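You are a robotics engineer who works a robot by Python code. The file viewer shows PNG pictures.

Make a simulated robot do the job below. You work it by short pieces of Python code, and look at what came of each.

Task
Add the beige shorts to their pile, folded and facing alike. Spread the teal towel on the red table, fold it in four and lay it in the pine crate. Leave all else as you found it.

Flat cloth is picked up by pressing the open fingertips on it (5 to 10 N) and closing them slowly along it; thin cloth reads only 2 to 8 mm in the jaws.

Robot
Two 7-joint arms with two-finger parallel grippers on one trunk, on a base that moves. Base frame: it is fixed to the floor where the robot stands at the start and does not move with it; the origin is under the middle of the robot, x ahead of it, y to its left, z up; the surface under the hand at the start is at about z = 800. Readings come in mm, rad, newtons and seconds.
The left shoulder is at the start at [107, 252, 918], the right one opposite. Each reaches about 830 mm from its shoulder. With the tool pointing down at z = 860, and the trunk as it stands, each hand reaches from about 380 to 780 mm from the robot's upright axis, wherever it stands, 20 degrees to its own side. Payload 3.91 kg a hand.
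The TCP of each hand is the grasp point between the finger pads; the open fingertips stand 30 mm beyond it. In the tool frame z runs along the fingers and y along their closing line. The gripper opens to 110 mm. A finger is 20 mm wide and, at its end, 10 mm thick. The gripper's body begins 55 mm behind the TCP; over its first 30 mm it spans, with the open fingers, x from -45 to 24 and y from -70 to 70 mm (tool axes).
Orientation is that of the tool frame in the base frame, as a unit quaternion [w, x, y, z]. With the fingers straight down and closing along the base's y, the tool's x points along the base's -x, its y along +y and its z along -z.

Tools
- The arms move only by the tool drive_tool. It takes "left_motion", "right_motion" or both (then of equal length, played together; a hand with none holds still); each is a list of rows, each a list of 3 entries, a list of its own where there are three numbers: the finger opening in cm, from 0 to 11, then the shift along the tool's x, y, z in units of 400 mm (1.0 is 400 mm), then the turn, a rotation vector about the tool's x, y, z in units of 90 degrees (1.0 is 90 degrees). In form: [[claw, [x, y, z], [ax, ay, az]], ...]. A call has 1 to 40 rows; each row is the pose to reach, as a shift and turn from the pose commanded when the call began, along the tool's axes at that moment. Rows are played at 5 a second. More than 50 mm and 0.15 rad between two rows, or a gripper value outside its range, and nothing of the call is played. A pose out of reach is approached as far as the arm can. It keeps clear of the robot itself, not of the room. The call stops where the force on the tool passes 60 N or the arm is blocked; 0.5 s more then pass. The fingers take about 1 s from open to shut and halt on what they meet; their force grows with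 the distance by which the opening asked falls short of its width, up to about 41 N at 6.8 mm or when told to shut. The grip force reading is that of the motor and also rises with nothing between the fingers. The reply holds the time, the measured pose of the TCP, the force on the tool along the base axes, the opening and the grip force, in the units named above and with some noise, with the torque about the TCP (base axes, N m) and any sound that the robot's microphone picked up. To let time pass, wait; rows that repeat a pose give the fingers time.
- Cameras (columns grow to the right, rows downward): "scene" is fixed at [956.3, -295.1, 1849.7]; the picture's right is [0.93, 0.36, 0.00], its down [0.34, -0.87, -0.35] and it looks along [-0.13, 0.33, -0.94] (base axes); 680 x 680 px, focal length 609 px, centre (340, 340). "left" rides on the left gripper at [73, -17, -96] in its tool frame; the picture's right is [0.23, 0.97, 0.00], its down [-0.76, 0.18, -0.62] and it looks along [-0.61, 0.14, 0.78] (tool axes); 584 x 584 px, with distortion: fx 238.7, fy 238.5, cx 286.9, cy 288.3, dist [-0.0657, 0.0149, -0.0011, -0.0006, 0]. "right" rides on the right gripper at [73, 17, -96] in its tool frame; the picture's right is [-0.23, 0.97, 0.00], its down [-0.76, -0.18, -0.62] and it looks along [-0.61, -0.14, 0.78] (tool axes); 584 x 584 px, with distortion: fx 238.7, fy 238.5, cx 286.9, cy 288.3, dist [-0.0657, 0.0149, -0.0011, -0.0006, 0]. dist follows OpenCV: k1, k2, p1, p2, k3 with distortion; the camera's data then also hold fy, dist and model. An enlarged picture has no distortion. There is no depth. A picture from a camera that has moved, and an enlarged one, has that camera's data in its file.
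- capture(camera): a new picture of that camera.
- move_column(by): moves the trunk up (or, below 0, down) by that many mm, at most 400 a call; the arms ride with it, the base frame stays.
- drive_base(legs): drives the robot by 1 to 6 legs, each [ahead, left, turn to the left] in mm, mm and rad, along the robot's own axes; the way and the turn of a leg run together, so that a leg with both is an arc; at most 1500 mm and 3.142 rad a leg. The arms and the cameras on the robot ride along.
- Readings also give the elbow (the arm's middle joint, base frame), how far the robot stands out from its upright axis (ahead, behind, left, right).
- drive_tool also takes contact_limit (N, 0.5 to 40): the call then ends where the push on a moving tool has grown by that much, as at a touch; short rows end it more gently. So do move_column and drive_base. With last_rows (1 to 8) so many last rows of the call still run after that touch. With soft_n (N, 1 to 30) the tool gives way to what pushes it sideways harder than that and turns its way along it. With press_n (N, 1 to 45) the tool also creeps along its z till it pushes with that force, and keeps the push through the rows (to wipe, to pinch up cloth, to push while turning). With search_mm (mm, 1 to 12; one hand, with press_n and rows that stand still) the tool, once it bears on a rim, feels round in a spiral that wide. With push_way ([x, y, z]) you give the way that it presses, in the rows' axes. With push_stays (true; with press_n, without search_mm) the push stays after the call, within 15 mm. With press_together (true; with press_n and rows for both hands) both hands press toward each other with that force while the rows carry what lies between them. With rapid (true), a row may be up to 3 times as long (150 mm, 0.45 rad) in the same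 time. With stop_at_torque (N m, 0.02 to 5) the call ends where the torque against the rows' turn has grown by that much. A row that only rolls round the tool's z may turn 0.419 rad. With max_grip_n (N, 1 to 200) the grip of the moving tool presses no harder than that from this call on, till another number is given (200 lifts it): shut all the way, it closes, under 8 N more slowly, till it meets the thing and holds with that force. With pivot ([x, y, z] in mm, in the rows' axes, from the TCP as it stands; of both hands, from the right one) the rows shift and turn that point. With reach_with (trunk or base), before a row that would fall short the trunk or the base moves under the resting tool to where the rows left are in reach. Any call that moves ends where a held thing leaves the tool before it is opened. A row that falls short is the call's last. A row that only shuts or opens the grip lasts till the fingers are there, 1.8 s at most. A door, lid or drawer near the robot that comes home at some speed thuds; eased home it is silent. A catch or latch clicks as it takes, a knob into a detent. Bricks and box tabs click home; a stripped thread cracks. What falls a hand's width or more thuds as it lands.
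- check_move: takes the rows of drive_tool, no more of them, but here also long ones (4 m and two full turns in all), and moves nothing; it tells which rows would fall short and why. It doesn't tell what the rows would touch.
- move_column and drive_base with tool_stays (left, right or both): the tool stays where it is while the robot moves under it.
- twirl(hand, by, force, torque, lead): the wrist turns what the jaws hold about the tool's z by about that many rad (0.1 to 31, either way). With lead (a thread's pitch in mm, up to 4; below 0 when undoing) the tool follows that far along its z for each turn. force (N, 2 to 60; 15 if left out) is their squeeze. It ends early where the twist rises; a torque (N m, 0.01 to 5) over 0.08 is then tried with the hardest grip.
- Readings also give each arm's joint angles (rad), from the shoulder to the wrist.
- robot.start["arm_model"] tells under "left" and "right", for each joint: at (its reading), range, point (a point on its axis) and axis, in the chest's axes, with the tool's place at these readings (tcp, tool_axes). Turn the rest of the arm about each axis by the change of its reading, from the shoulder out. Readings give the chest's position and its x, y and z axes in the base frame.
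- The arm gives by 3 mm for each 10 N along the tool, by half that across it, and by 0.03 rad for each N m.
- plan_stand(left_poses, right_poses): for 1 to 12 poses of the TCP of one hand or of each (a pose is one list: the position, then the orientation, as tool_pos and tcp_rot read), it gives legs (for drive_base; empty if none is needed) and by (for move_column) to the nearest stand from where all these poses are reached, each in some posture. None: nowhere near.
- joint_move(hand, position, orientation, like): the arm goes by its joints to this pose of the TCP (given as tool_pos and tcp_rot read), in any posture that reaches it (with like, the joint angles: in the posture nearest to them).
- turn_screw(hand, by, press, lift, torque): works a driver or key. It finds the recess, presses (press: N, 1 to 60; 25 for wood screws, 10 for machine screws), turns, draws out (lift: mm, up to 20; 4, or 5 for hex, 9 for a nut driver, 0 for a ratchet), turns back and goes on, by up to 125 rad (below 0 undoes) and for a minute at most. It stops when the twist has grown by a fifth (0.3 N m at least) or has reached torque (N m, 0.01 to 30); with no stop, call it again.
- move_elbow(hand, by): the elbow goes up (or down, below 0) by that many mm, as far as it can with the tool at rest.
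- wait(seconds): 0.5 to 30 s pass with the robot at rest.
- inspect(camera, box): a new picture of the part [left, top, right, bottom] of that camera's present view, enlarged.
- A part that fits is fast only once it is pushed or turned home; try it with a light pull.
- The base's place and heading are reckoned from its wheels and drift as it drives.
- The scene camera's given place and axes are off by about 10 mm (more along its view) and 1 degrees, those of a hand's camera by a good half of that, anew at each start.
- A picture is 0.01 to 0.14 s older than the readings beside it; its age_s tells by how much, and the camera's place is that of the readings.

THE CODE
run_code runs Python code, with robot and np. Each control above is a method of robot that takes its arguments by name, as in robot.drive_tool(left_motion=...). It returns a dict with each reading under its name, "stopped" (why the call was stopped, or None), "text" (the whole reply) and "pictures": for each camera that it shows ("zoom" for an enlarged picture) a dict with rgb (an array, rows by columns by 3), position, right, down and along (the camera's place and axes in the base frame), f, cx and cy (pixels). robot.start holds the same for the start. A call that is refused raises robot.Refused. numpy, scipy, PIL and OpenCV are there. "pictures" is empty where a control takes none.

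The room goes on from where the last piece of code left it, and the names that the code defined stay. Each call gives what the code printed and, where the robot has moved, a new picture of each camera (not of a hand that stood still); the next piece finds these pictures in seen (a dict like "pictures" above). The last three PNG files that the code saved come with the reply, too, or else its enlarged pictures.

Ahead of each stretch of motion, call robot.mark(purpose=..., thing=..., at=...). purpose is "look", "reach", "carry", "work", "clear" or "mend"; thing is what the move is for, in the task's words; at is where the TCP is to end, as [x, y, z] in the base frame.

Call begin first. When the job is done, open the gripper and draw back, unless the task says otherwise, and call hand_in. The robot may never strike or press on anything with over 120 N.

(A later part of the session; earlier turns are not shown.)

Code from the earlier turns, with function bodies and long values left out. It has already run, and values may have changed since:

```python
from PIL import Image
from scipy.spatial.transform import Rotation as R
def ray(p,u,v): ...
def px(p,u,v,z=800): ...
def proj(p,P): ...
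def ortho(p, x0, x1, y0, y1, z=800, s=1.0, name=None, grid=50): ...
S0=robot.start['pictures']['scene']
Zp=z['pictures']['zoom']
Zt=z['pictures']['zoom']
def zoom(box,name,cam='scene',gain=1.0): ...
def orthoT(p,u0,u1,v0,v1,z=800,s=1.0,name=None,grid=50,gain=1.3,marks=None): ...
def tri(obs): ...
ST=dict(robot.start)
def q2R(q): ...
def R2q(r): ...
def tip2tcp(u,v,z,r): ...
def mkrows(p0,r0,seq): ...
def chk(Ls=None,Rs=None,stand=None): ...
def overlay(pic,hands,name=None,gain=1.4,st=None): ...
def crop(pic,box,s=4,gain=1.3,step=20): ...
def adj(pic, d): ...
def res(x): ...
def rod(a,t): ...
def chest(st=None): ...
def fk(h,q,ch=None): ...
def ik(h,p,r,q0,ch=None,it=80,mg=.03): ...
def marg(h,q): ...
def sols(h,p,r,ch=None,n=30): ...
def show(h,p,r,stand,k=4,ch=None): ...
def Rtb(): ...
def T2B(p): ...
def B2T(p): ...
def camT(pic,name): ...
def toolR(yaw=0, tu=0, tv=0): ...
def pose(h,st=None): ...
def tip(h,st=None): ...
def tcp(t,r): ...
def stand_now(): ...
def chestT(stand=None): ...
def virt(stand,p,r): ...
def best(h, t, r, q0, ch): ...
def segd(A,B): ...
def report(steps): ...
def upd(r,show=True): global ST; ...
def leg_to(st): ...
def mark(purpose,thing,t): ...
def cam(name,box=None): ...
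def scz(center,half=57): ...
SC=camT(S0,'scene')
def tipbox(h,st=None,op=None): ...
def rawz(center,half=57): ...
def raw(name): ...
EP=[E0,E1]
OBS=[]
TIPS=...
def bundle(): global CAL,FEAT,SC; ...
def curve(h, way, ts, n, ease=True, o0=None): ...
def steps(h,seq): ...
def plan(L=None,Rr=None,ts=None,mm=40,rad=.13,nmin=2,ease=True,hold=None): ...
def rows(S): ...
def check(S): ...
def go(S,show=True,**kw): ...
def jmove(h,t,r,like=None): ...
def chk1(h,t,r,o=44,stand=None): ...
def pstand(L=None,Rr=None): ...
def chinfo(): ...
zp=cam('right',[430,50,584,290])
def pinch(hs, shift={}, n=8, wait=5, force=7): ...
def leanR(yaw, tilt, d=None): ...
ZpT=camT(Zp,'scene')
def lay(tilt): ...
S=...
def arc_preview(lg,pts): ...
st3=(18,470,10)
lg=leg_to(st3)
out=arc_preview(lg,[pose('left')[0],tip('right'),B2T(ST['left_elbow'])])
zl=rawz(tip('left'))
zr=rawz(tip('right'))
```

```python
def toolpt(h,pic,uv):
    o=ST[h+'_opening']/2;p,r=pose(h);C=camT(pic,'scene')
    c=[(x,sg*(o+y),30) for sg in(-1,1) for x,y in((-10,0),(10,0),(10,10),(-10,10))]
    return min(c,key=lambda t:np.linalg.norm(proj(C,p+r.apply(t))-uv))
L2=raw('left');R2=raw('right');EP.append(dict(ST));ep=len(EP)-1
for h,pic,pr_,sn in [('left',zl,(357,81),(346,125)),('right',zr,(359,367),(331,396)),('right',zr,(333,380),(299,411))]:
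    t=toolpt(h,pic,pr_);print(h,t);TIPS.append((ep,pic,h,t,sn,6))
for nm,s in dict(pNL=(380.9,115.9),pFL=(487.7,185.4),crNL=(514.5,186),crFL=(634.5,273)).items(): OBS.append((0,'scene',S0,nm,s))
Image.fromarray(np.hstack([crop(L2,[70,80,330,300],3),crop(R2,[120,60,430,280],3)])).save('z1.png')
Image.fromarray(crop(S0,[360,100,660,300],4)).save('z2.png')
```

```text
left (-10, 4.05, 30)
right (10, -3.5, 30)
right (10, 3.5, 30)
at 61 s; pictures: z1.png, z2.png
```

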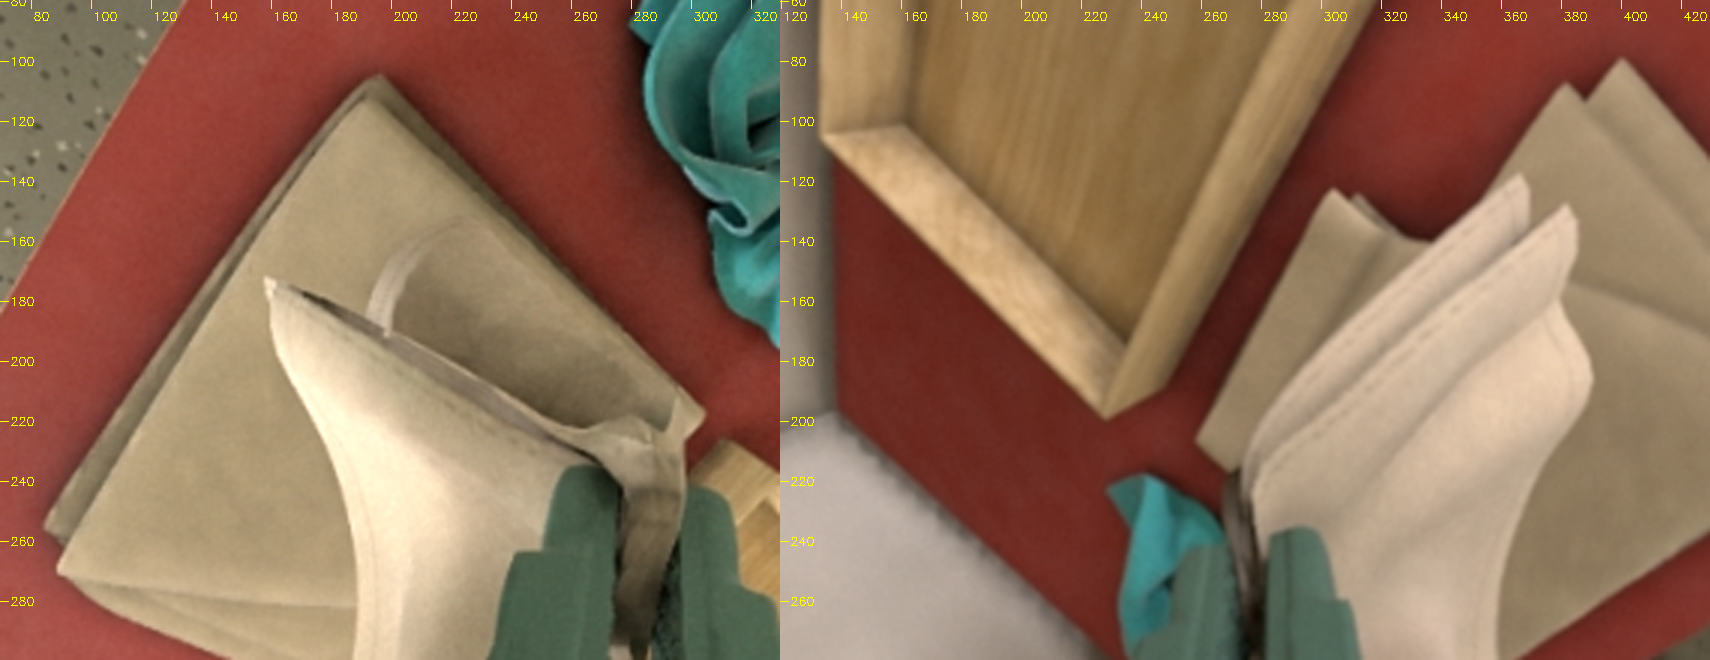

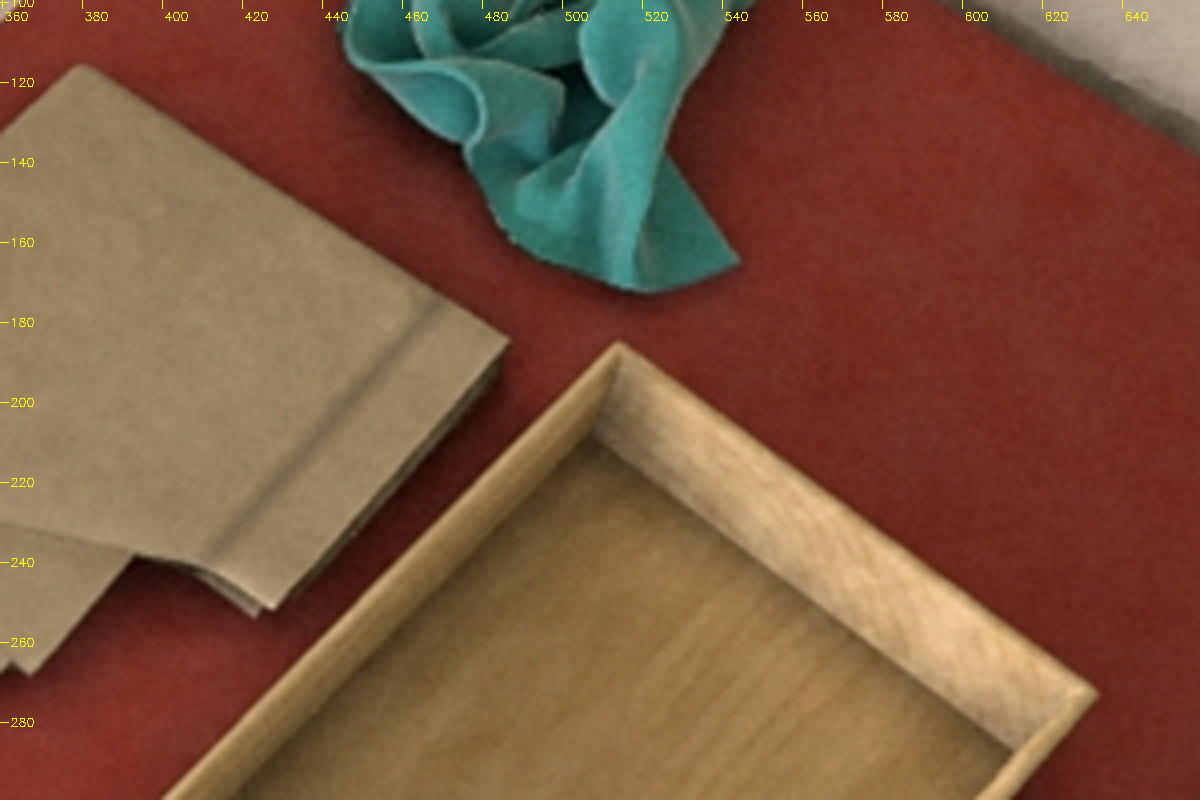

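```python
for nm,s in dict(pNR=(292.9,204.2),pFR=(428.5,252.4),twA=(544.7,165.7)).items(): OBS.append((0,'scene',S0,nm,s))
for nm,s in dict(pNL=(191,111),pFL=(305,218),pNR=(88.5,269.5),crNL=(310,225.5)).items(): OBS.append((ep,'left',L2,nm,s))
for nm,s in dict(pA=(400.5,78.5),pB=(381.5,86.5),pFR=(304,122),pFL=(258,206.5),crNL=(228,199.5),crFL=(133.5,104.5),twA=(228,223)).items(): OBS.append((ep,'right',R2,nm,s))
bundle()
print(tip('left'),tip('right'))
zt=cam('left',[265,25,405,205]);Image.fromarray(np.clip(zt['rgb']*1.6,0,255).astype(np.uint8)).save('z1.png')
```

```text
cost 42.70937877109088 max 11.471079938938072 dz -1.2655104569975204
{'scene': array([ 6.65 ,  2.243, -2.536, -0.009, -0.008,  0.01 ]), 'left': array([ 5.145, -1.941, 15.983, -0.004, -0.008,  0.01 ]), 'right': array([ 2.436, -0.796, -2.061, -0.014,  0.018, -0.009])}
[[ -0.001   0.     -0.     -0.521  -1.896  -1.543   0.227   1.924   1.766]
 [ -4.772  -4.289   0.033  -1.181  -1.434  -1.064   0.999   1.43    1.125]
 [ -6.428 -12.479   0.015   0.109  -1.702  -0.818  -0.238   1.677   1.333]]
{'Lin': [489.0, 117.0, 802.0], 'Lout': [489.0, 402.0, 805.0], 'Rin': [488.0, 50.0, 802.0], 'Rout': [489.0, -232.0, 806.0], 'crB': [800.0, 402.0, 799.0], 'crFL': [1089.0, 750.0, 857.0], 'crNL': [817.0, 776.0, 841.0], 'crT': [799.0, 401.0, 869.0], 'crotch': [677.0, 85.0, 801.0], 'junc': [906.0, 83.0, 804.0], 'notch': [681.0, 370.0, 805.0], 'pA': [690.0, 447.0, 817.0], 'pB': [703.0, 466.0, 820.0], 'pC': [677.0, 451.0, 800.0], 'pFL': [771.0, 758.0, 823.0], 'pFR': [770.0, 566.0, 819.0], 'pNL': [505.0, 750.0, 830.0], 'pNR': [507.0, 478.0, 829.0], 'twA': [827.0, 890.0, 796.0]}
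[ 19.727 477.638  10.711]
[ 520.564  700.836 1119.74 ] [ 647.571  513.784 1119.968]
at 61 s; pictures: z1.png
```

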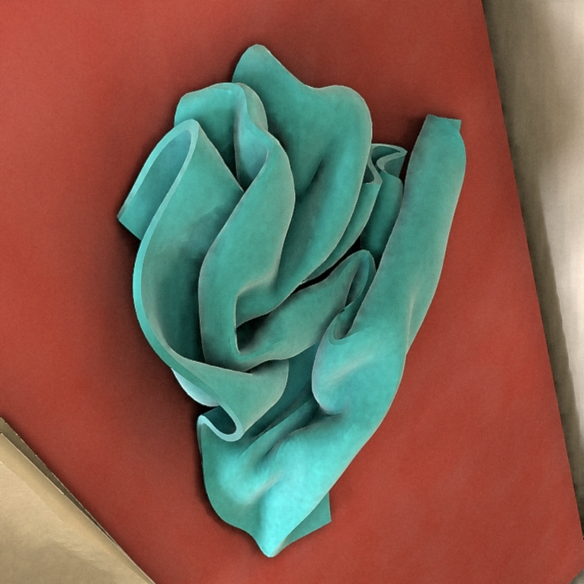

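```python
OBS=[o for o in OBS if not(o[1]=='left' and o[3]=='crNL')]
bundle();print(tip('left'),tip('right'))
vL=752-26;vR=vL-230
def lay(tilt): return toolR(-90,tilt,0),toolR(97,tilt,0)
S=plan(L=[((765,vL,1112),lay(42)[0],0)],Rr=[((760,vR,1112),lay(42)[1],0)],mm=26)
check(S)
```

```text
cost 20.30114462875795 max 2.2128171085049075 dz -1.8552008469304222
{'scene': array([ 6.65 ,  1.357, -3.047, -0.011, -0.008,  0.011]), 'left': array([ 5.605, -1.652, 16.198, -0.002, -0.011,  0.01 ]), 'right': array([ 3.098, -0.694, -2.206, -0.013,  0.014, -0.01 ])}
[[-0.001  0.    -0.    -0.377 -1.932 -1.752  0.094  1.914  2.219]
 [-4.517 -4.515  0.033 -1.182 -1.495 -1.179  1.012  1.468  1.653]
 [-5.186 -8.268  0.007 -0.494 -1.687 -1.669  0.369  1.652  1.928]]
{'Lin': [489.0, 117.0, 802.0], 'Lout': [490.0, 401.0, 805.0], 'Rin': [488.0, 49.0, 802.0], 'Rout': [488.0, -233.0, 806.0], 'crB': [800.0, 401.0, 798.0], 'crFL': [1090.0, 744.0, 863.0], 'crNL': [821.0, 759.0, 866.0], 'crT': [799.0, 401.0, 868.0], 'crotch': [677.0, 85.0, 801.0], 'junc': [906.0, 82.0, 803.0], 'notch': [682.0, 369.0, 804.0], 'pA': [691.0, 447.0, 816.0], 'pB': [704.0, 465.0, 819.0], 'pC': [678.0, 451.0, 799.0], 'pFL': [773.0, 757.0, 824.0], 'pFR': [772.0, 564.0, 821.0], 'pNL': [506.0, 750.0, 828.0], 'pNR': [506.0, 478.0, 827.0], 'twA': [830.0, 883.0, 804.0]}
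[ 19.503 482.022  10.243]
[ 522.145  701.126 1119.74 ] [ 647.621  513.044 1119.968]
check: 12 rows; every row is in reach
at 61 s; pictures: scene
```

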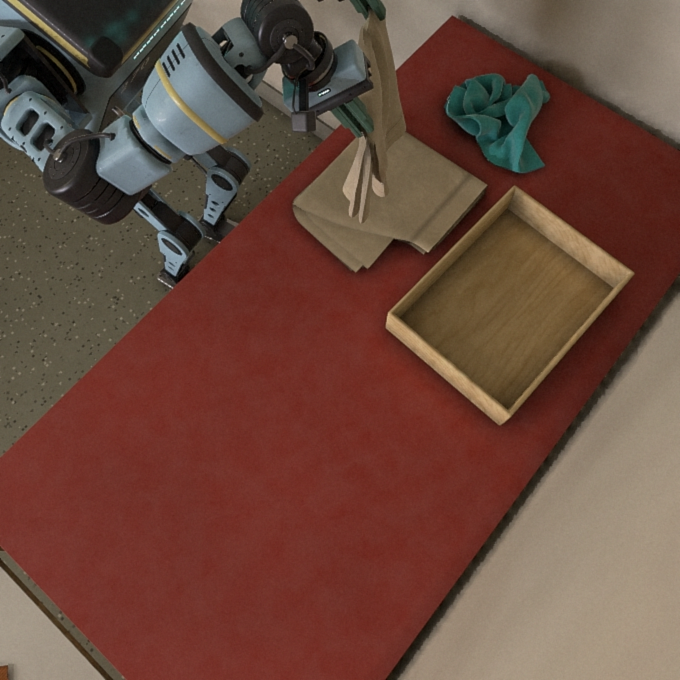

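```python
a=cam('scene',[310,100,440,230]);b=cam('left',[130,130,310,310]);c=cam('right',[260,100,410,250])
Image.fromarray(np.clip(a['rgb']*1.3,0,255).astype(np.uint8)).save('z1.png')
Image.fromarray(np.clip(np.hstack([b['rgb'],c['rgb']])*1.3,0,255).astype(np.uint8)).save('z2.png')
```

```text
at 61 s; pictures: z1.png, z2.png
```

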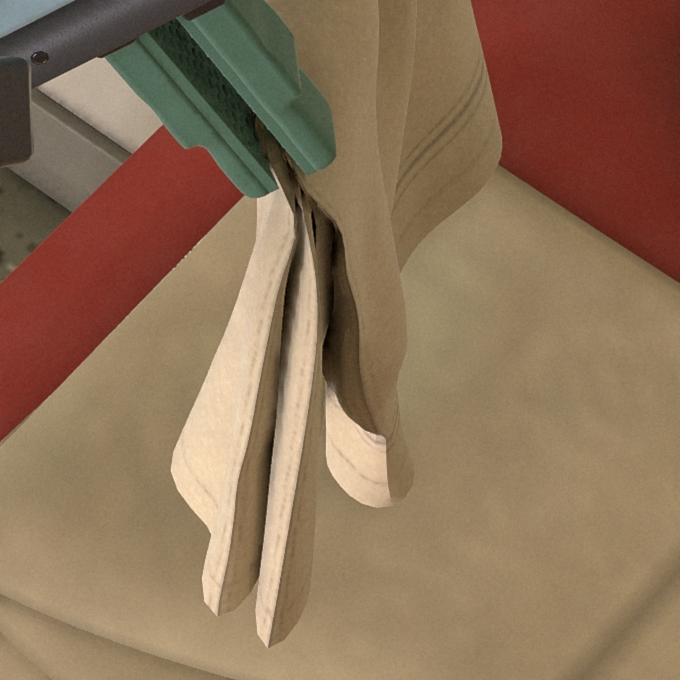

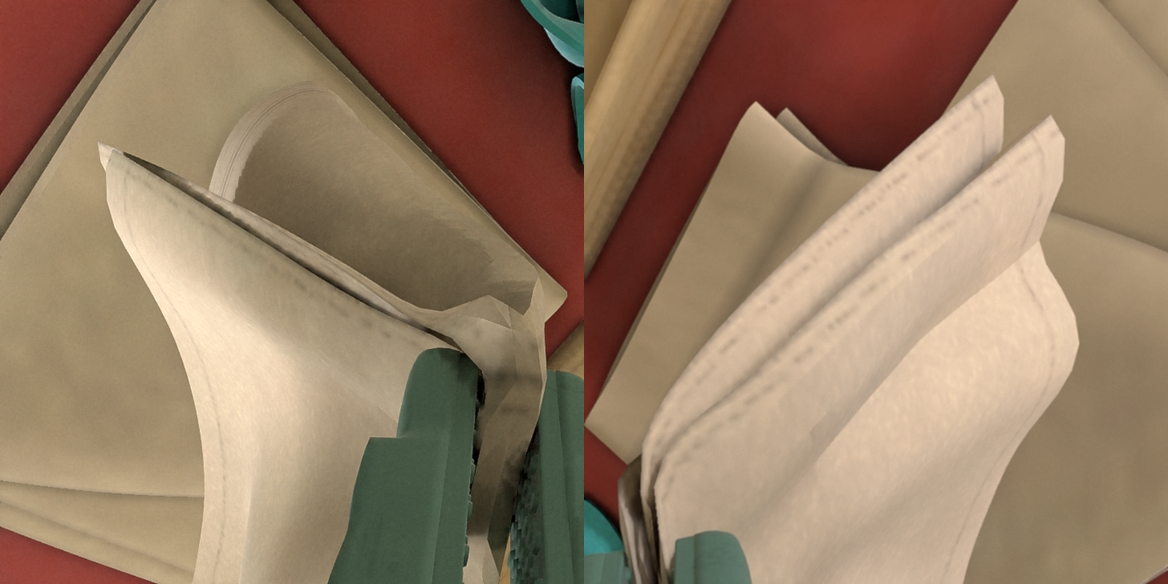

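```python
for nm,o in [('hem far',[(a,269,648),(c,993-584,76)]),('hem near',[(a,218,616),(c,1051-584,116)]),('waist left',[(a,500,165),(b,335,92)])]:
    P=tri(o);print(nm,P.round(),[(proj(k,P)-(u,v)).round(1) for k,u,v in o])
print(tip('left'),tip('right'))
```

```text
hem far [679. 472. 945.] [array([-2.9,  1.6]), array([-4.3,  2.6])]
hem near [661. 468. 951.] [array([-2.7,  1.3]), array([-4.1,  2.1])]
waist left [575. 745. 840.] [array([ 1.5, -0.6]), array([-1.3,  0.2])]
[ 522.145  701.126 1119.74 ] [ 647.621  513.044 1119.968]
at 61 s; pictures: none, as the robot has not moved
```

```python
vL=753-26;vR=vL-229
S=plan(L=[((640,722,1122),toolR(-72,30,0),0),((722,vL,1112),lay(30)[0],0)],Rr=[((690,503,1122),toolR(115,30,0),0),((720,vR,1112),lay(30)[1],0)],mm=22)
if 'every row' in check(S):
    mark('carry','beige shorts',S['left'][-1][0]);go(S)
a=cam('scene',[380,110,520,290]);Image.fromarray(np.clip(a['rgb']*1.3,0,255).astype(np.uint8)).save('z1.png')
Image.fromarray(np.hstack([orthoT(cam('scene'),480,900,420,860,z=860,s=1.4),orthoT(cam('left'),480,900,420,860,z=860,s=1.4)])).save('o.png')
```

```text
check: 12 rows; every row is in reach
t=64.0 stopped=None stand=[ 19.3 482.2  10.2]
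 left: tip=[ 722.8  726.7 1111. ] open=8.1 grip=23.3 F=[-0.5 -0.8 -1.3] elbow=[ 347.  828. 1184.] q=[ 2.52  0.18 -1.48  0.78  1.51 -1.48 -1.14]
 right: tip=[ 720.4  498.2 1111.2] open=6.7 grip=16.6 F=[ 0.3  0.2 -1.1] elbow=[ 445.  263. 1188.] q=[ 2.54  0.2  -1.46  1.02  1.37 -1.64 -0.73]
 | left joints allow a turn about the tool's z of: [1.745, -4.014] | right joints allow a turn about the tool's z of: [4.014, -2.269]
at 65 s; pictures: scene, right, left, z1.png, o.png
```

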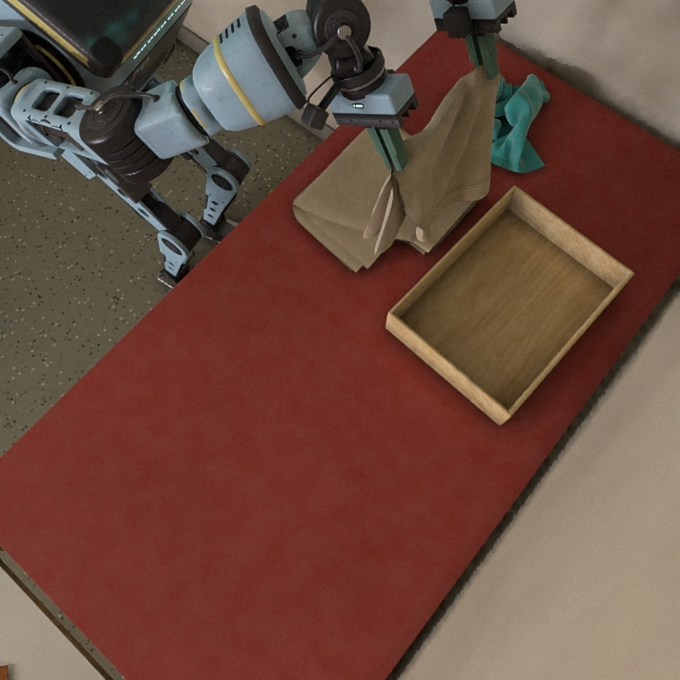

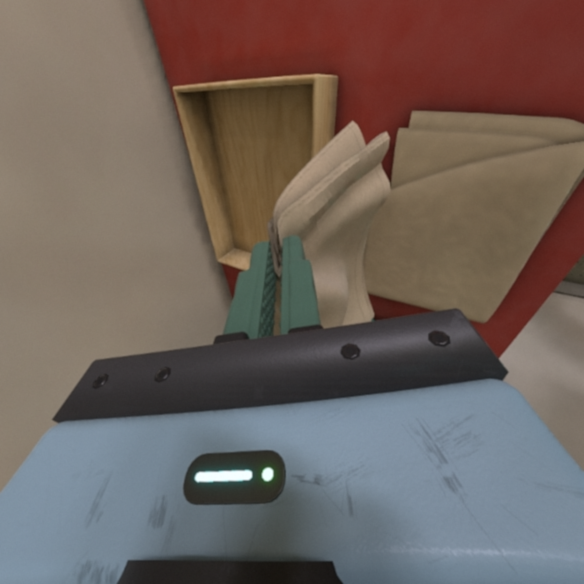

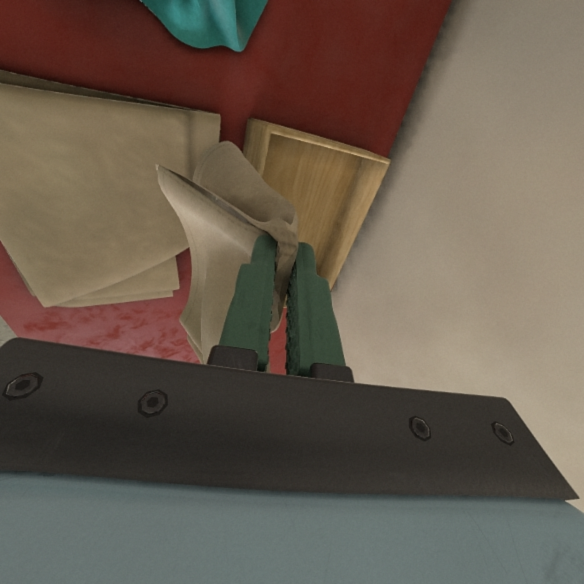

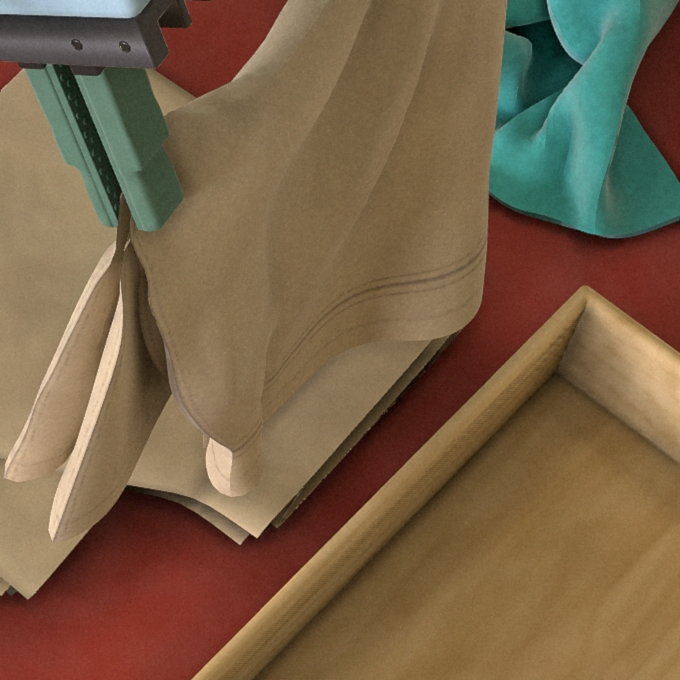

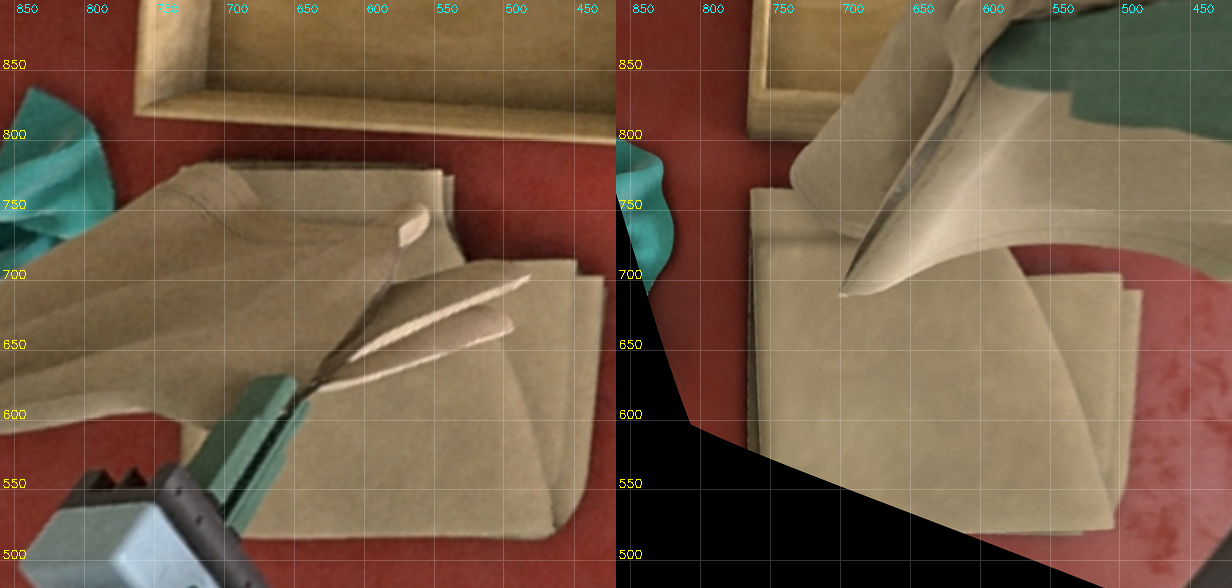

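```python
W=[(745,1096,30),(745,1058,30),(731,1000,32),(640,919,42),(570,868,51),(529,851,55)]
S=plan(L=[((u,vL,z),lay(t)[0],0) for u,z,t in W],Rr=[((u,vR,z),lay(t)[1],0) for u,z,t in W],mm=20)
print(stand_now(),tip('left'),tip('right'))
if 'every row' in check(S):
    mark('carry','beige shorts',S['left'][-1][0]);go(S)
orthoT(scz((640,600,830),130),440,860,400,840,z=838,s=1.6,name='o.png');
```

```text
[ 19.342 482.177  10.243] [ 722.822  726.735 1110.983] [ 720.396  498.213 1111.216]
check: 29 rows; every row is in reach
t=73.0 stopped=None stand=[ 19.4 482.1  10.2]
 left: tip=[529.4 726.5 852.3] open=8.1 grip=23.3 F=[ 0.6 -0.7 -0.2] elbow=[ 248. 1012. 1037.] q=[ 2.09  0.84 -1.8   2.33  0.38 -1.28  0.01]
 right: tip=[528.5 496.7 851.6] open=6.7 grip=15.6 F=[0.9 0.  0.1] elbow=[ 472.  226. 1062.] q=[ 2.19  0.32 -1.88  2.23  0.6  -1.83  0.41]
 | left joints allow a turn about the tool's z of: [3.665, -4.712] | right joints allow a turn about the tool's z of: [2.967, -3.316]
at 73 s; pictures: scene, right, left, o.png
```

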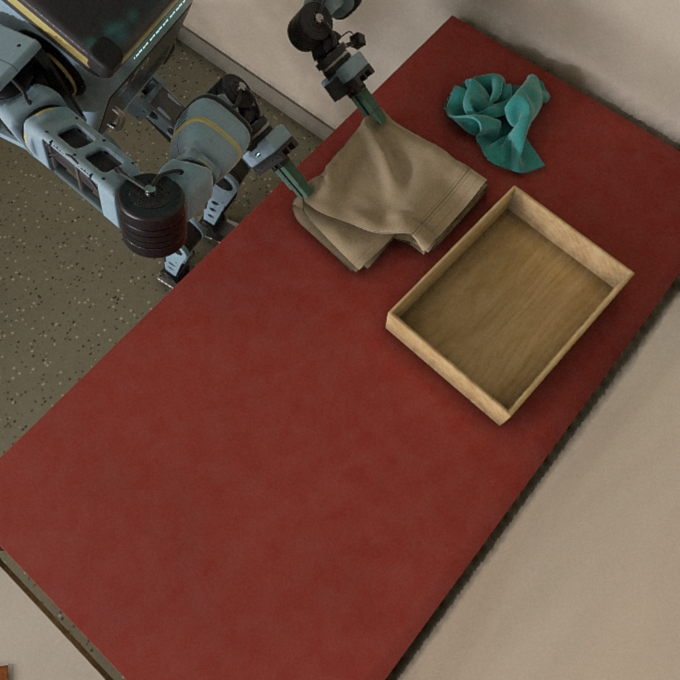

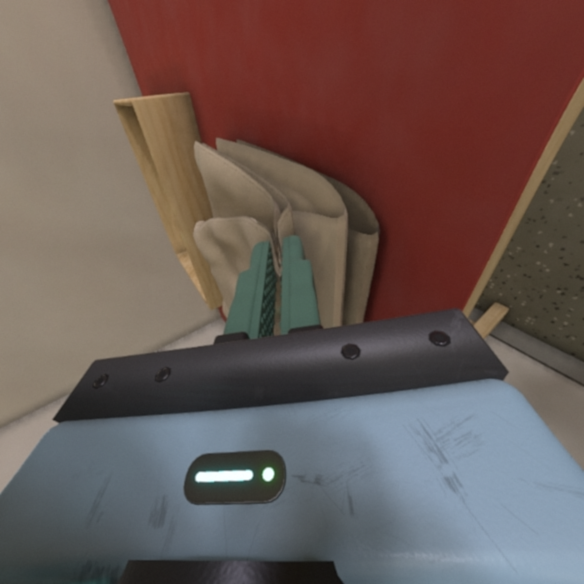

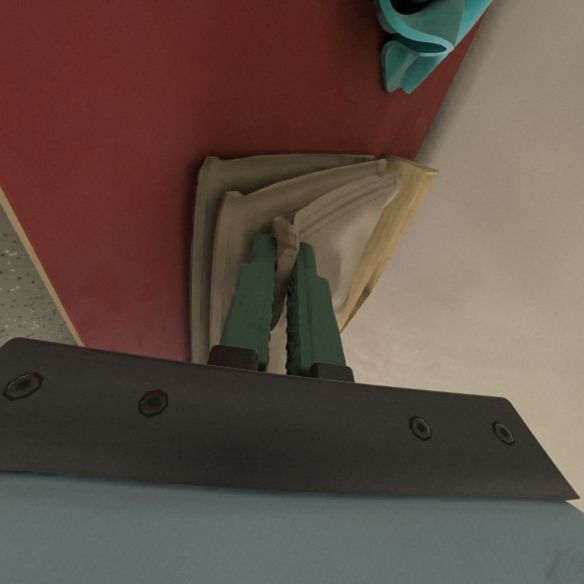

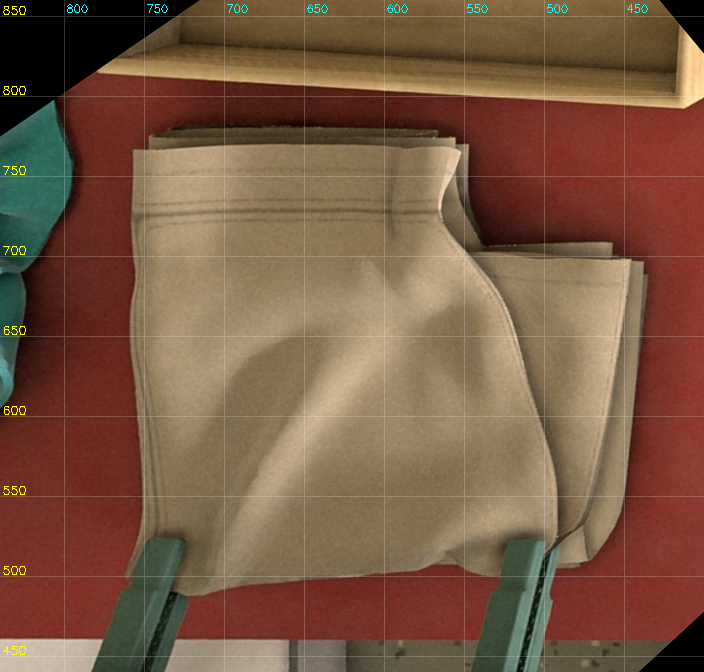

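```python
ZtT=camT(Zt,'scene')
a=cam('scene',[435,65,495,125]);b=cam('scene',[490,60,560,130]);c=cam('left',[360,0,500,110])
Image.fromarray(np.clip(np.hstack([a['rgb'],b['rgb']])*1.8,0,255).astype(np.uint8)).save('z1.png')
Image.fromarray(np.clip(c['rgb']*1.6,0,255).astype(np.uint8)).save('z2.png')
for nm,s,l in [('B',(68,260),(118,217)),('loop',(122,148),(190,122)),('A',(557,540),(330,522)),('C?',(533,125),(460,120)),('kink',(228,400),(200,420)),('ridge end',(430,570),(272,556)),('mid',(190,295),(165,355))]:
    P=tri([(ZtT,*s),(zt,*l)]);print(nm,P.round(),(proj(ZtT,P)-s).round(1),px(ZtT,*s,803).round())
orthoT(ZtT,520,880,780,1120,z=815,s=2,name='o.png',gain=1.8);
```

```text
B [584. 874. 799.] [ 3.2 -2.2] [585. 869. 803.]
loop [577. 915. 825.] [ 0.9 -0.8] [567. 934. 803.]
A [831. 887. 803.] [ 7.9 -7.1] [830. 882. 803.]
C? [ 700. 1065.  804.] [ 6.3 -8.6] [ 701. 1060.  803.]
kink [686. 848. 812.] [ 3.1 -2.3] [683. 853. 803.]
ridge end [800. 835. 811.] [ 8.6 -6.8] [798. 836. 803.]
mid [643. 858. 825.] [-20.7  14.5] [638. 887. 803.]
at 73 s; pictures: z1.png, z2.png, o.png
```

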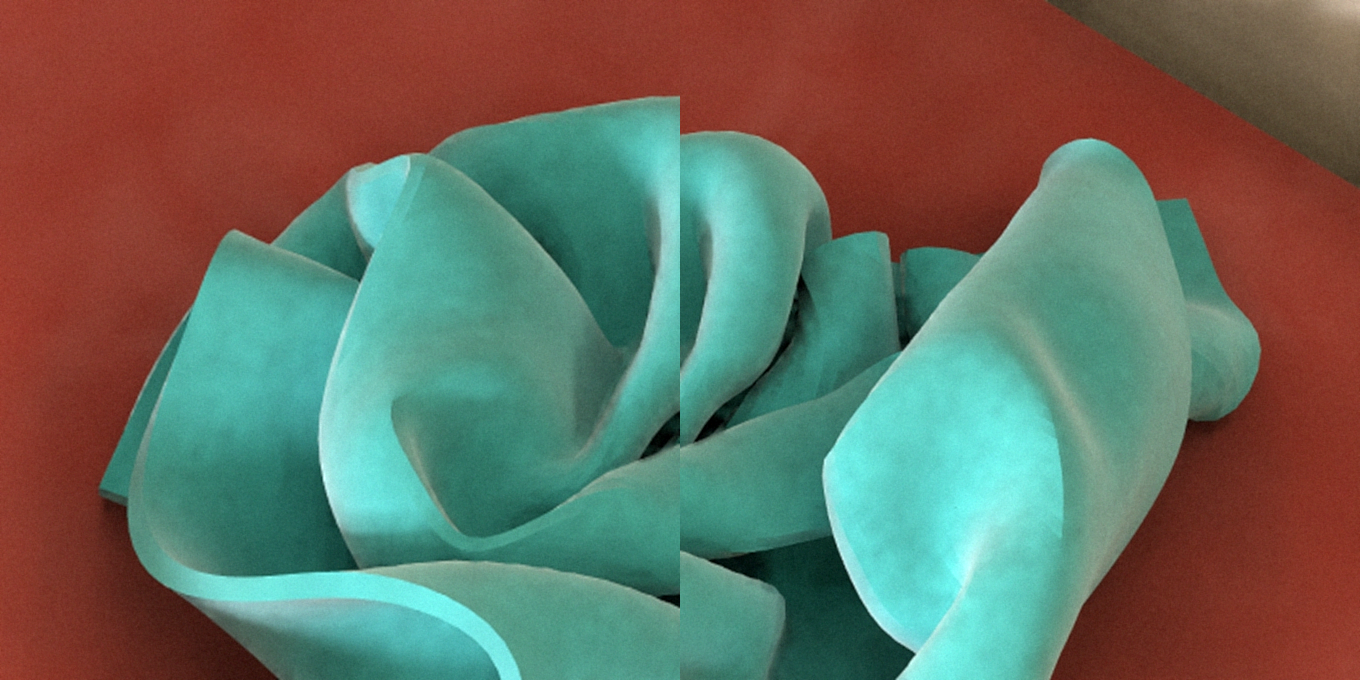

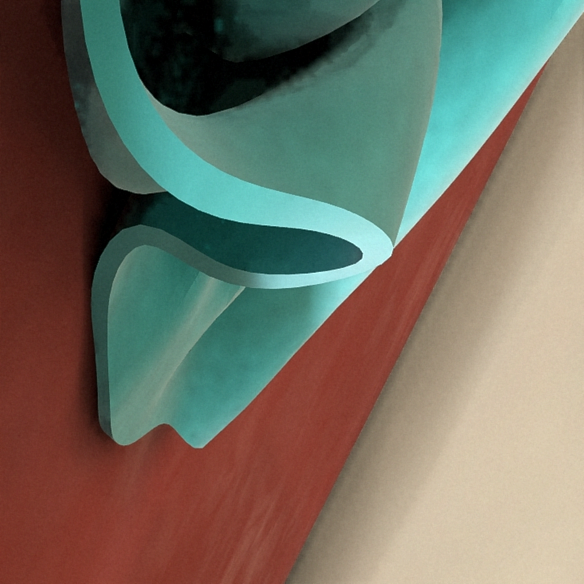

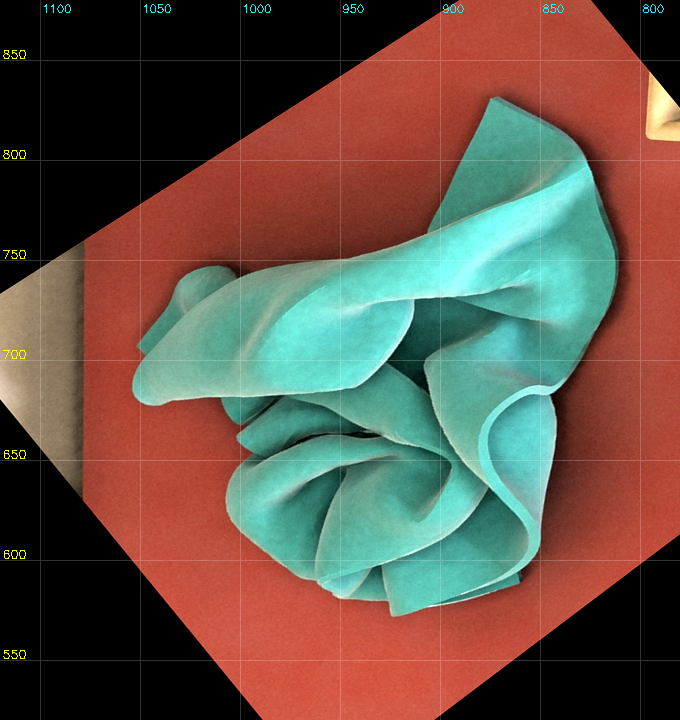

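```python
QA={'left':np.array([2.26,.4,-1.7,1.4,1.5,-1.4,.8]),'right':np.array([2.2,.2,-1.6,1.2,1.5,-1.5,.5])}
for st in [(200,500,45),(220,470,55),(180,540,38),(230,520,50)]:
    report([('grasp',st,((592,885,803),leanR(45,0)),((803,875,803),leanR(17,10))),
            ('liftA',st,((570,900,880),leanR(45,0)),((760,760,1050),leanR(30,25))),
            ('both',st,((470,950,1270),leanR(st[2],50)),((760,650,1270),leanR(st[2],50)))])
```

```text
grasp (200, 500, 45)
   left m=0.55 q=[ 2.15  0.14 -1.69  1.34  1.61 -1.46  1.2 ] elbow=[ 300.  980. 1056.]
   right m=0.66 q=[ 2.22  0.26 -1.89  0.98  1.64 -1.31  1.21] elbow=[ 706.  566. 1073.]  gap 176
liftA (200, 500, 45)
   left m=0.55 q=[ 2.42  0.21 -1.84  1.43  1.87 -1.41  1.16] elbow=[ 276.  986. 1139.]
   right m=0.36 q=[ 2.61  0.68 -1.61  1.73  1.55 -1.65  1.28] elbow=[ 740.  419. 1179.]  gap 226
both (200, 500, 45)
   left m=0.14 q=[ 2.83  0.52 -1.25  1.73  1.44 -1.82  1.17] elbow=[ 139.  992. 1255.]
   right m=0.16 q=[ 2.8   0.91 -1.2   1.82  1.5  -1.8   0.87] elbow=[ 728.  321. 1203.]  gap 417
grasp (220, 470, 55)
   left m=0.35 q=[ 2.07 -0.05 -1.57  1.12  1.51 -1.54  1.  ] elbow=[ 286.  921. 1033.]
   right m=0.66 q=[ 2.22  0.5  -1.84  1.2   1.55 -1.35  1.37] elbow=[ 756.  560. 1072.]  gap 176
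liftA (220, 470, 55)
   left m=0.44 q=[ 2.27  0.04 -1.63  1.21  1.72 -1.56  1.  ] elbow=[ 264.  937. 1098.]
   right m=0.29 q=[ 2.65  0.84 -1.63  1.85  1.55 -1.72  1.4 ] elbow=[ 780.  432. 1174.]  gap 226
both (220, 470, 55)
   left m=0.18 q=[ 2.78  0.34 -1.23  1.58  1.34 -1.83  1.17] elbow=[ 135.  932. 1256.]
   right m=0.12 q=[ 2.85  1.07 -1.16  1.89  1.58 -1.85  0.81] elbow=[ 775.  335. 1184.]  gap 413
grasp (180, 540, 38)
   left m=0.61 q=[ 2.25  0.21 -1.83  1.46  1.71 -1.35  1.35] elbow=[ 321. 1020. 1085.]
   right m=0.57 q=[ 2.1   0.17 -1.63  0.88  1.43 -1.42  1.09] elbow=[ 675.  570. 1042.]  gap 173
liftA (180, 540, 38)
   left m=0.55 q=[ 2.38  0.3  -1.76  1.55  1.8  -1.46  1.34] elbow=[ 294. 1036. 1127.]
   right m=0.38 q=[ 2.59  0.62 -1.6   1.67  1.55 -1.6   1.18] elbow=[ 704.  414. 1180.]  gap 226
both (180, 540, 38)
   left m=0.12 q=[ 2.83  0.57 -1.19  1.82  1.48 -1.88  1.21] elbow=[ 163. 1044. 1251.]
   right m=0.19 q=[ 2.73  0.83 -1.14  1.76  1.42 -1.82  0.87] elbow=[ 690.  329. 1201.]  gap 416
grasp (230, 520, 50)
   left m=0.48 q=[ 2.11  0.08 -1.63  1.41  1.55 -1.51  1.24] elbow=[ 304.  994. 1044.]
   right m=0.66 q=[ 2.23  0.51 -1.84  1.35  1.53 -1.35  1.43] elbow=[ 773.  560. 1076.]  gap 176
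liftA (230, 520, 50)
   left m=0.55 q=[ 2.38  0.15 -1.75  1.49  1.82 -1.45  1.22] elbow=[ 280. 1002. 1130.]
   right m=0.29 q=[ 2.66  0.84 -1.6   1.94  1.59 -1.72  1.42] elbow=[ 784.  433. 1176.]  gap 226
both (230, 520, 50)
   left m=0.11 q=[ 2.86  0.44 -1.24  1.75  1.48 -1.86  1.27] elbow=[ 146.  990. 1269.]
   right m=0.11 q=[ 2.86  1.05 -1.13  1.94  1.61 -1.88  0.88] elbow=[ 770.  342. 1190.]  gap 416
at 73 s; pictures: none, as the robot has not moved
```

```python
S=plan(L=[((522,vL,857),lay(55)[0],26),((484,vL,884),lay(52)[0],30),((492,690,945),toolR(-62,30,0),40),((560,585,960),toolR(5,0,0),44)],
       Rr=[((522,vR,857),lay(55)[1],26),((484,vR,884),lay(52)[1],30),((540,450,950),toolR(62,30,0),40),((720,426,960),toolR(-15,10,0),44)],ts=[.17,.33,.58,1],mm=40,rad=.14,nmin=20,ease=False)
if 'every row' in check(S):
    mark('clear','beige shorts',S['left'][-1][0]);go(S)
orthoT(scz((640,600,830),130),440,860,400,840,z=838,s=1.6,name='o.png');
```

```text
check: 24 rows; every row is in reach
t=78.9 stopped=None stand=[ 19.3 482.2  10.2]
 left: tip=[560.1 583.3 958.8] open=44.1 grip=0.0 F=[-0.2  0.2  0.1] elbow=[ 371.  818. 1112.] q=[ 2.3   0.14 -1.42  1.29  1.67 -1.78  1.08]
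 right: tip=[719.8 426.8 960.7] open=42.9 grip=0.0 F=[ 0.1 -0.2  0.1] elbow=[ 466.  215. 1119.] q=[ 2.33  0.36 -1.54  1.04  1.54 -1.64  1.12]
 | left joints allow a turn about the tool's z of: [4.014, -1.92] | right joints allow a turn about the tool's z of: [1.745, -4.014]
at 79 s; pictures: scene, right, left, o.png
```

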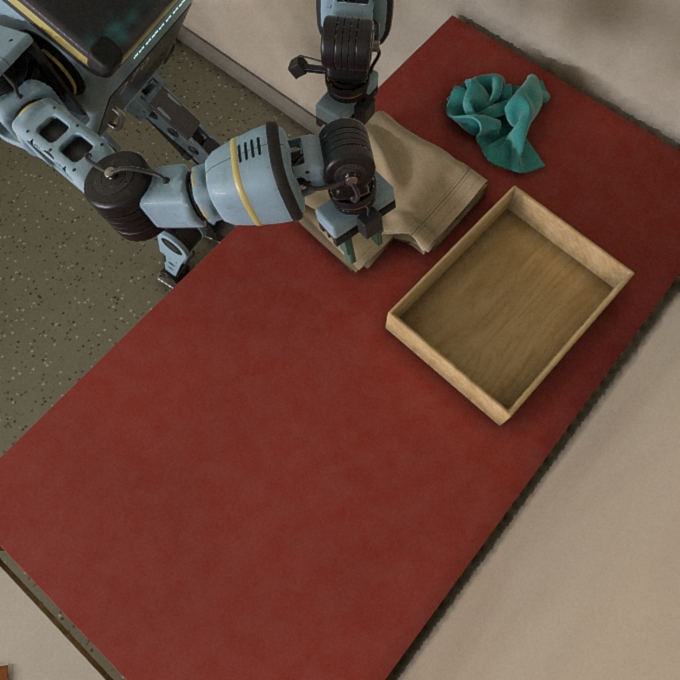

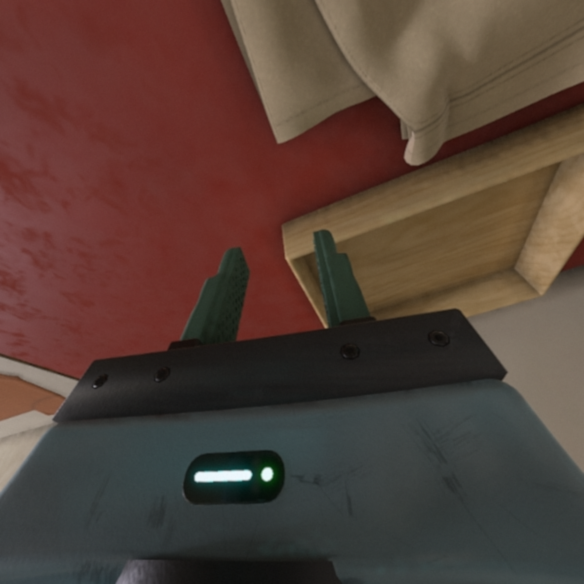

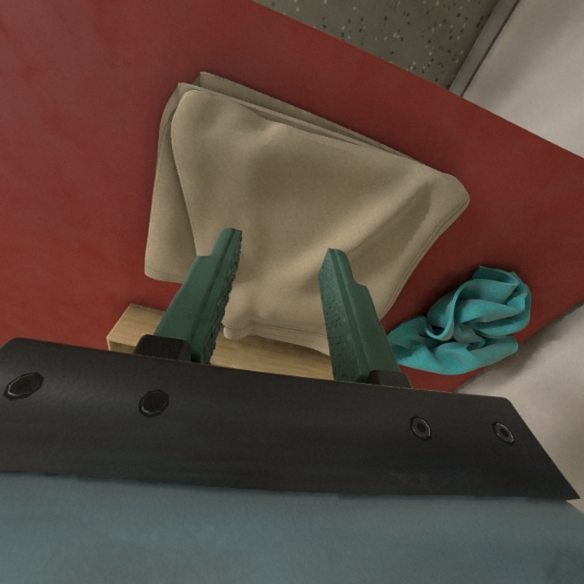

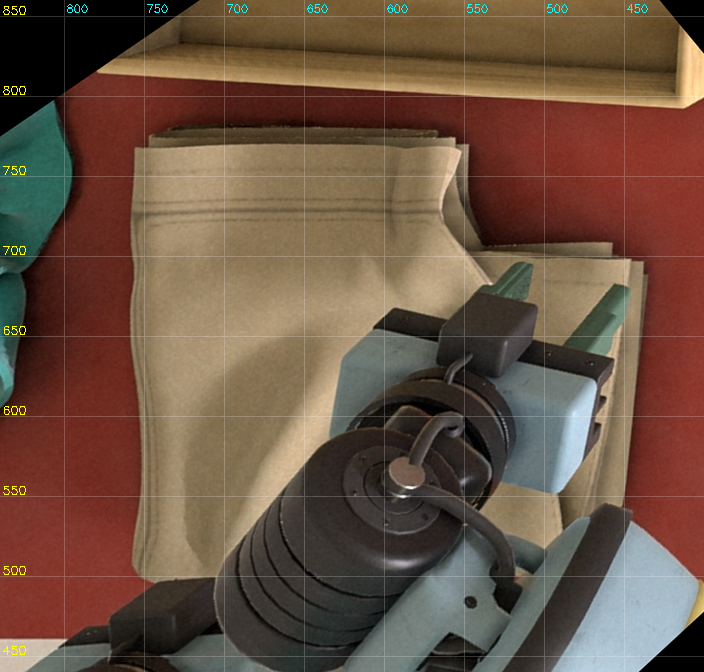

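```python
a=cam('scene',[385,195,465,275]);b=cam('right',[350,60,490,200]);c=cam('left',[190,270,350,370])
Image.fromarray(np.clip(a['rgb']*1.4,0,255).astype(np.uint8)).save('z1.png')
Image.fromarray(np.clip(np.hstack([b['rgb'],c['rgb']])*1.4,0,255).astype(np.uint8)).save('z2.png')
```

```text
at 79 s; pictures: z1.png, z2.png
```

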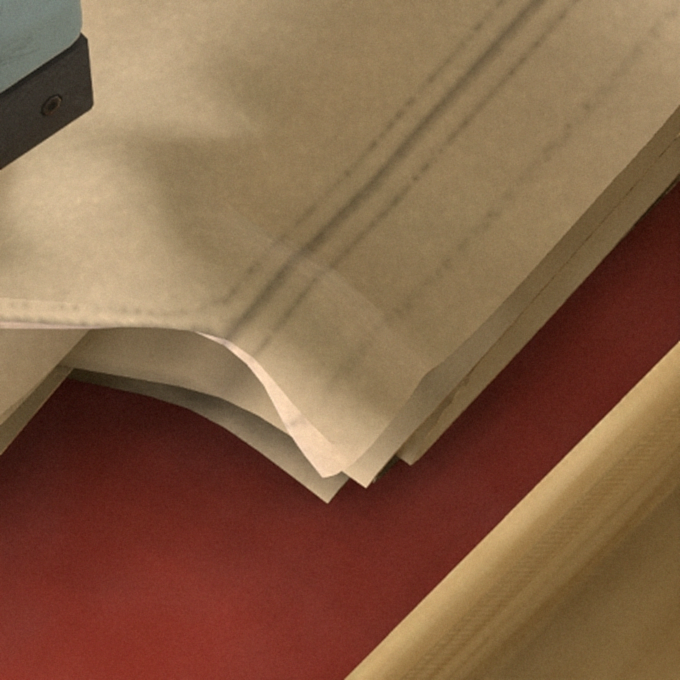

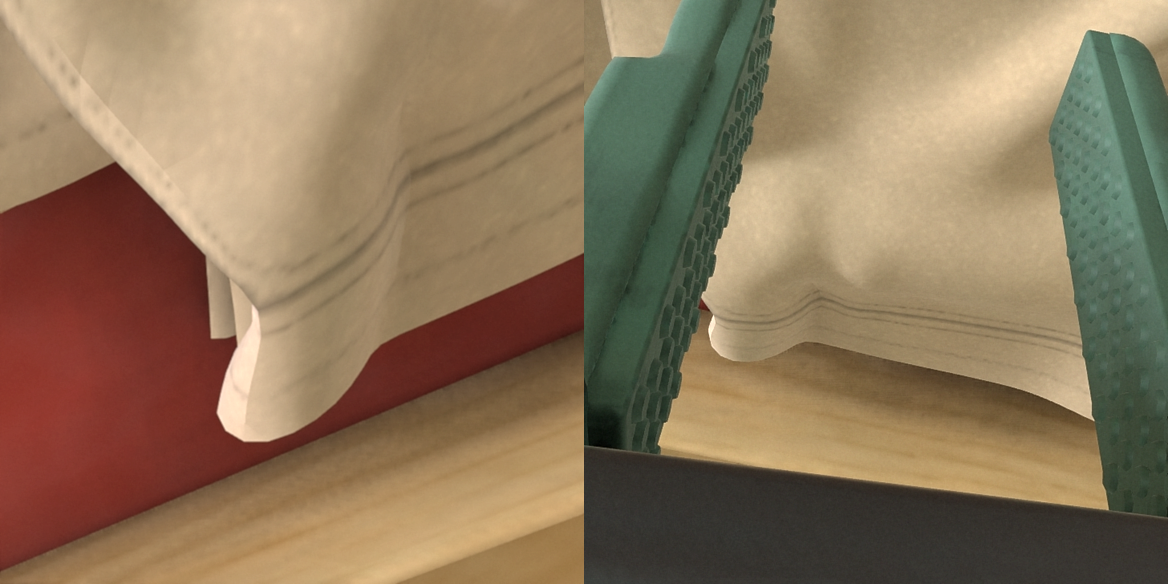

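```python
st4=(195,485,46);lg=leg_to(st4);print(lg)
out=arc_preview(lg,[tip('left'),tip('right'),B2T(ST['left_elbow']),B2T(ST['right_elbow'])])
mark('reach','teal towel',out[1]+[0,0,30])
upd(robot.drive_base(legs=[lg]))
zl=rawz(tip('left'));zr=rawz(tip('right'))
Image.fromarray(np.hstack([overlay(camT(zl,'scene'),['left']),overlay(camT(zr,'scene'),['right'])])).save('z1.png')
mk=[(584,872),(830,883),(701,1060),(821,759)]
Image.fromarray(np.hstack([orthoT(cam('left'),500,900,760,1100,z=803,s=1.8,marks=mk),orthoT(cam('right'),500,900,760,1100,z=803,s=1.8,marks=mk)])).save('o.png')
```

```text
[158.81713046274598, -81.6239151440733, 0.6240700299997738]
[ 19. 482.] [[560.0, 583.0, 959.0], [720.0, 427.0, 961.0], [371.0, 818.0, 1112.0], [466.0, 215.0, 1119.0]]
[ 54. 474.] [[578.0, 642.0, 959.0], [756.0, 506.0, 961.0], [362.0, 851.0, 1112.0], [530.0, 264.0, 1119.0]]
[ 90. 470.] [[589.0, 702.0, 959.0], [782.0, 589.0, 961.0], [348.0, 882.0, 1112.0], [588.0, 321.0, 1119.0]]
[125. 471.] [[591.0, 762.0, 959.0], [797.0, 675.0, 961.0], [330.0, 912.0, 1112.0], [639.0, 385.0, 1119.0]]
[161. 476.] [[587.0, 823.0, 959.0], [802.0, 762.0, 961.0], [309.0, 939.0, 1112.0], [681.0, 454.0, 1119.0]]
[195. 485.] [[575.0, 883.0, 959.0], [796.0, 849.0, 961.0], [284.0, 963.0, 1112.0], [714.0, 529.0, 1119.0]]
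t=81.4 stopped=None stand=[193.7 483.   47.6]
 left: tip=[558.1 894.7 958.4] open=44.1 grip=0.1 F=[ 0.  -0.3  0. ] elbow=[ 265.  966. 1112.] q=[ 2.29  0.14 -1.42  1.29  1.67 -1.78  1.08]
 right: tip=[780.7 867.1 960.4] open=42.9 grip=0.1 F=[ 0.2  0.3 -0.1] elbow=[ 707.  545. 1119.] q=[ 2.33  0.36 -1.54  1.04  1.54 -1.64  1.12]
at 81 s; pictures: scene, right, left, z1.png, o.png
```

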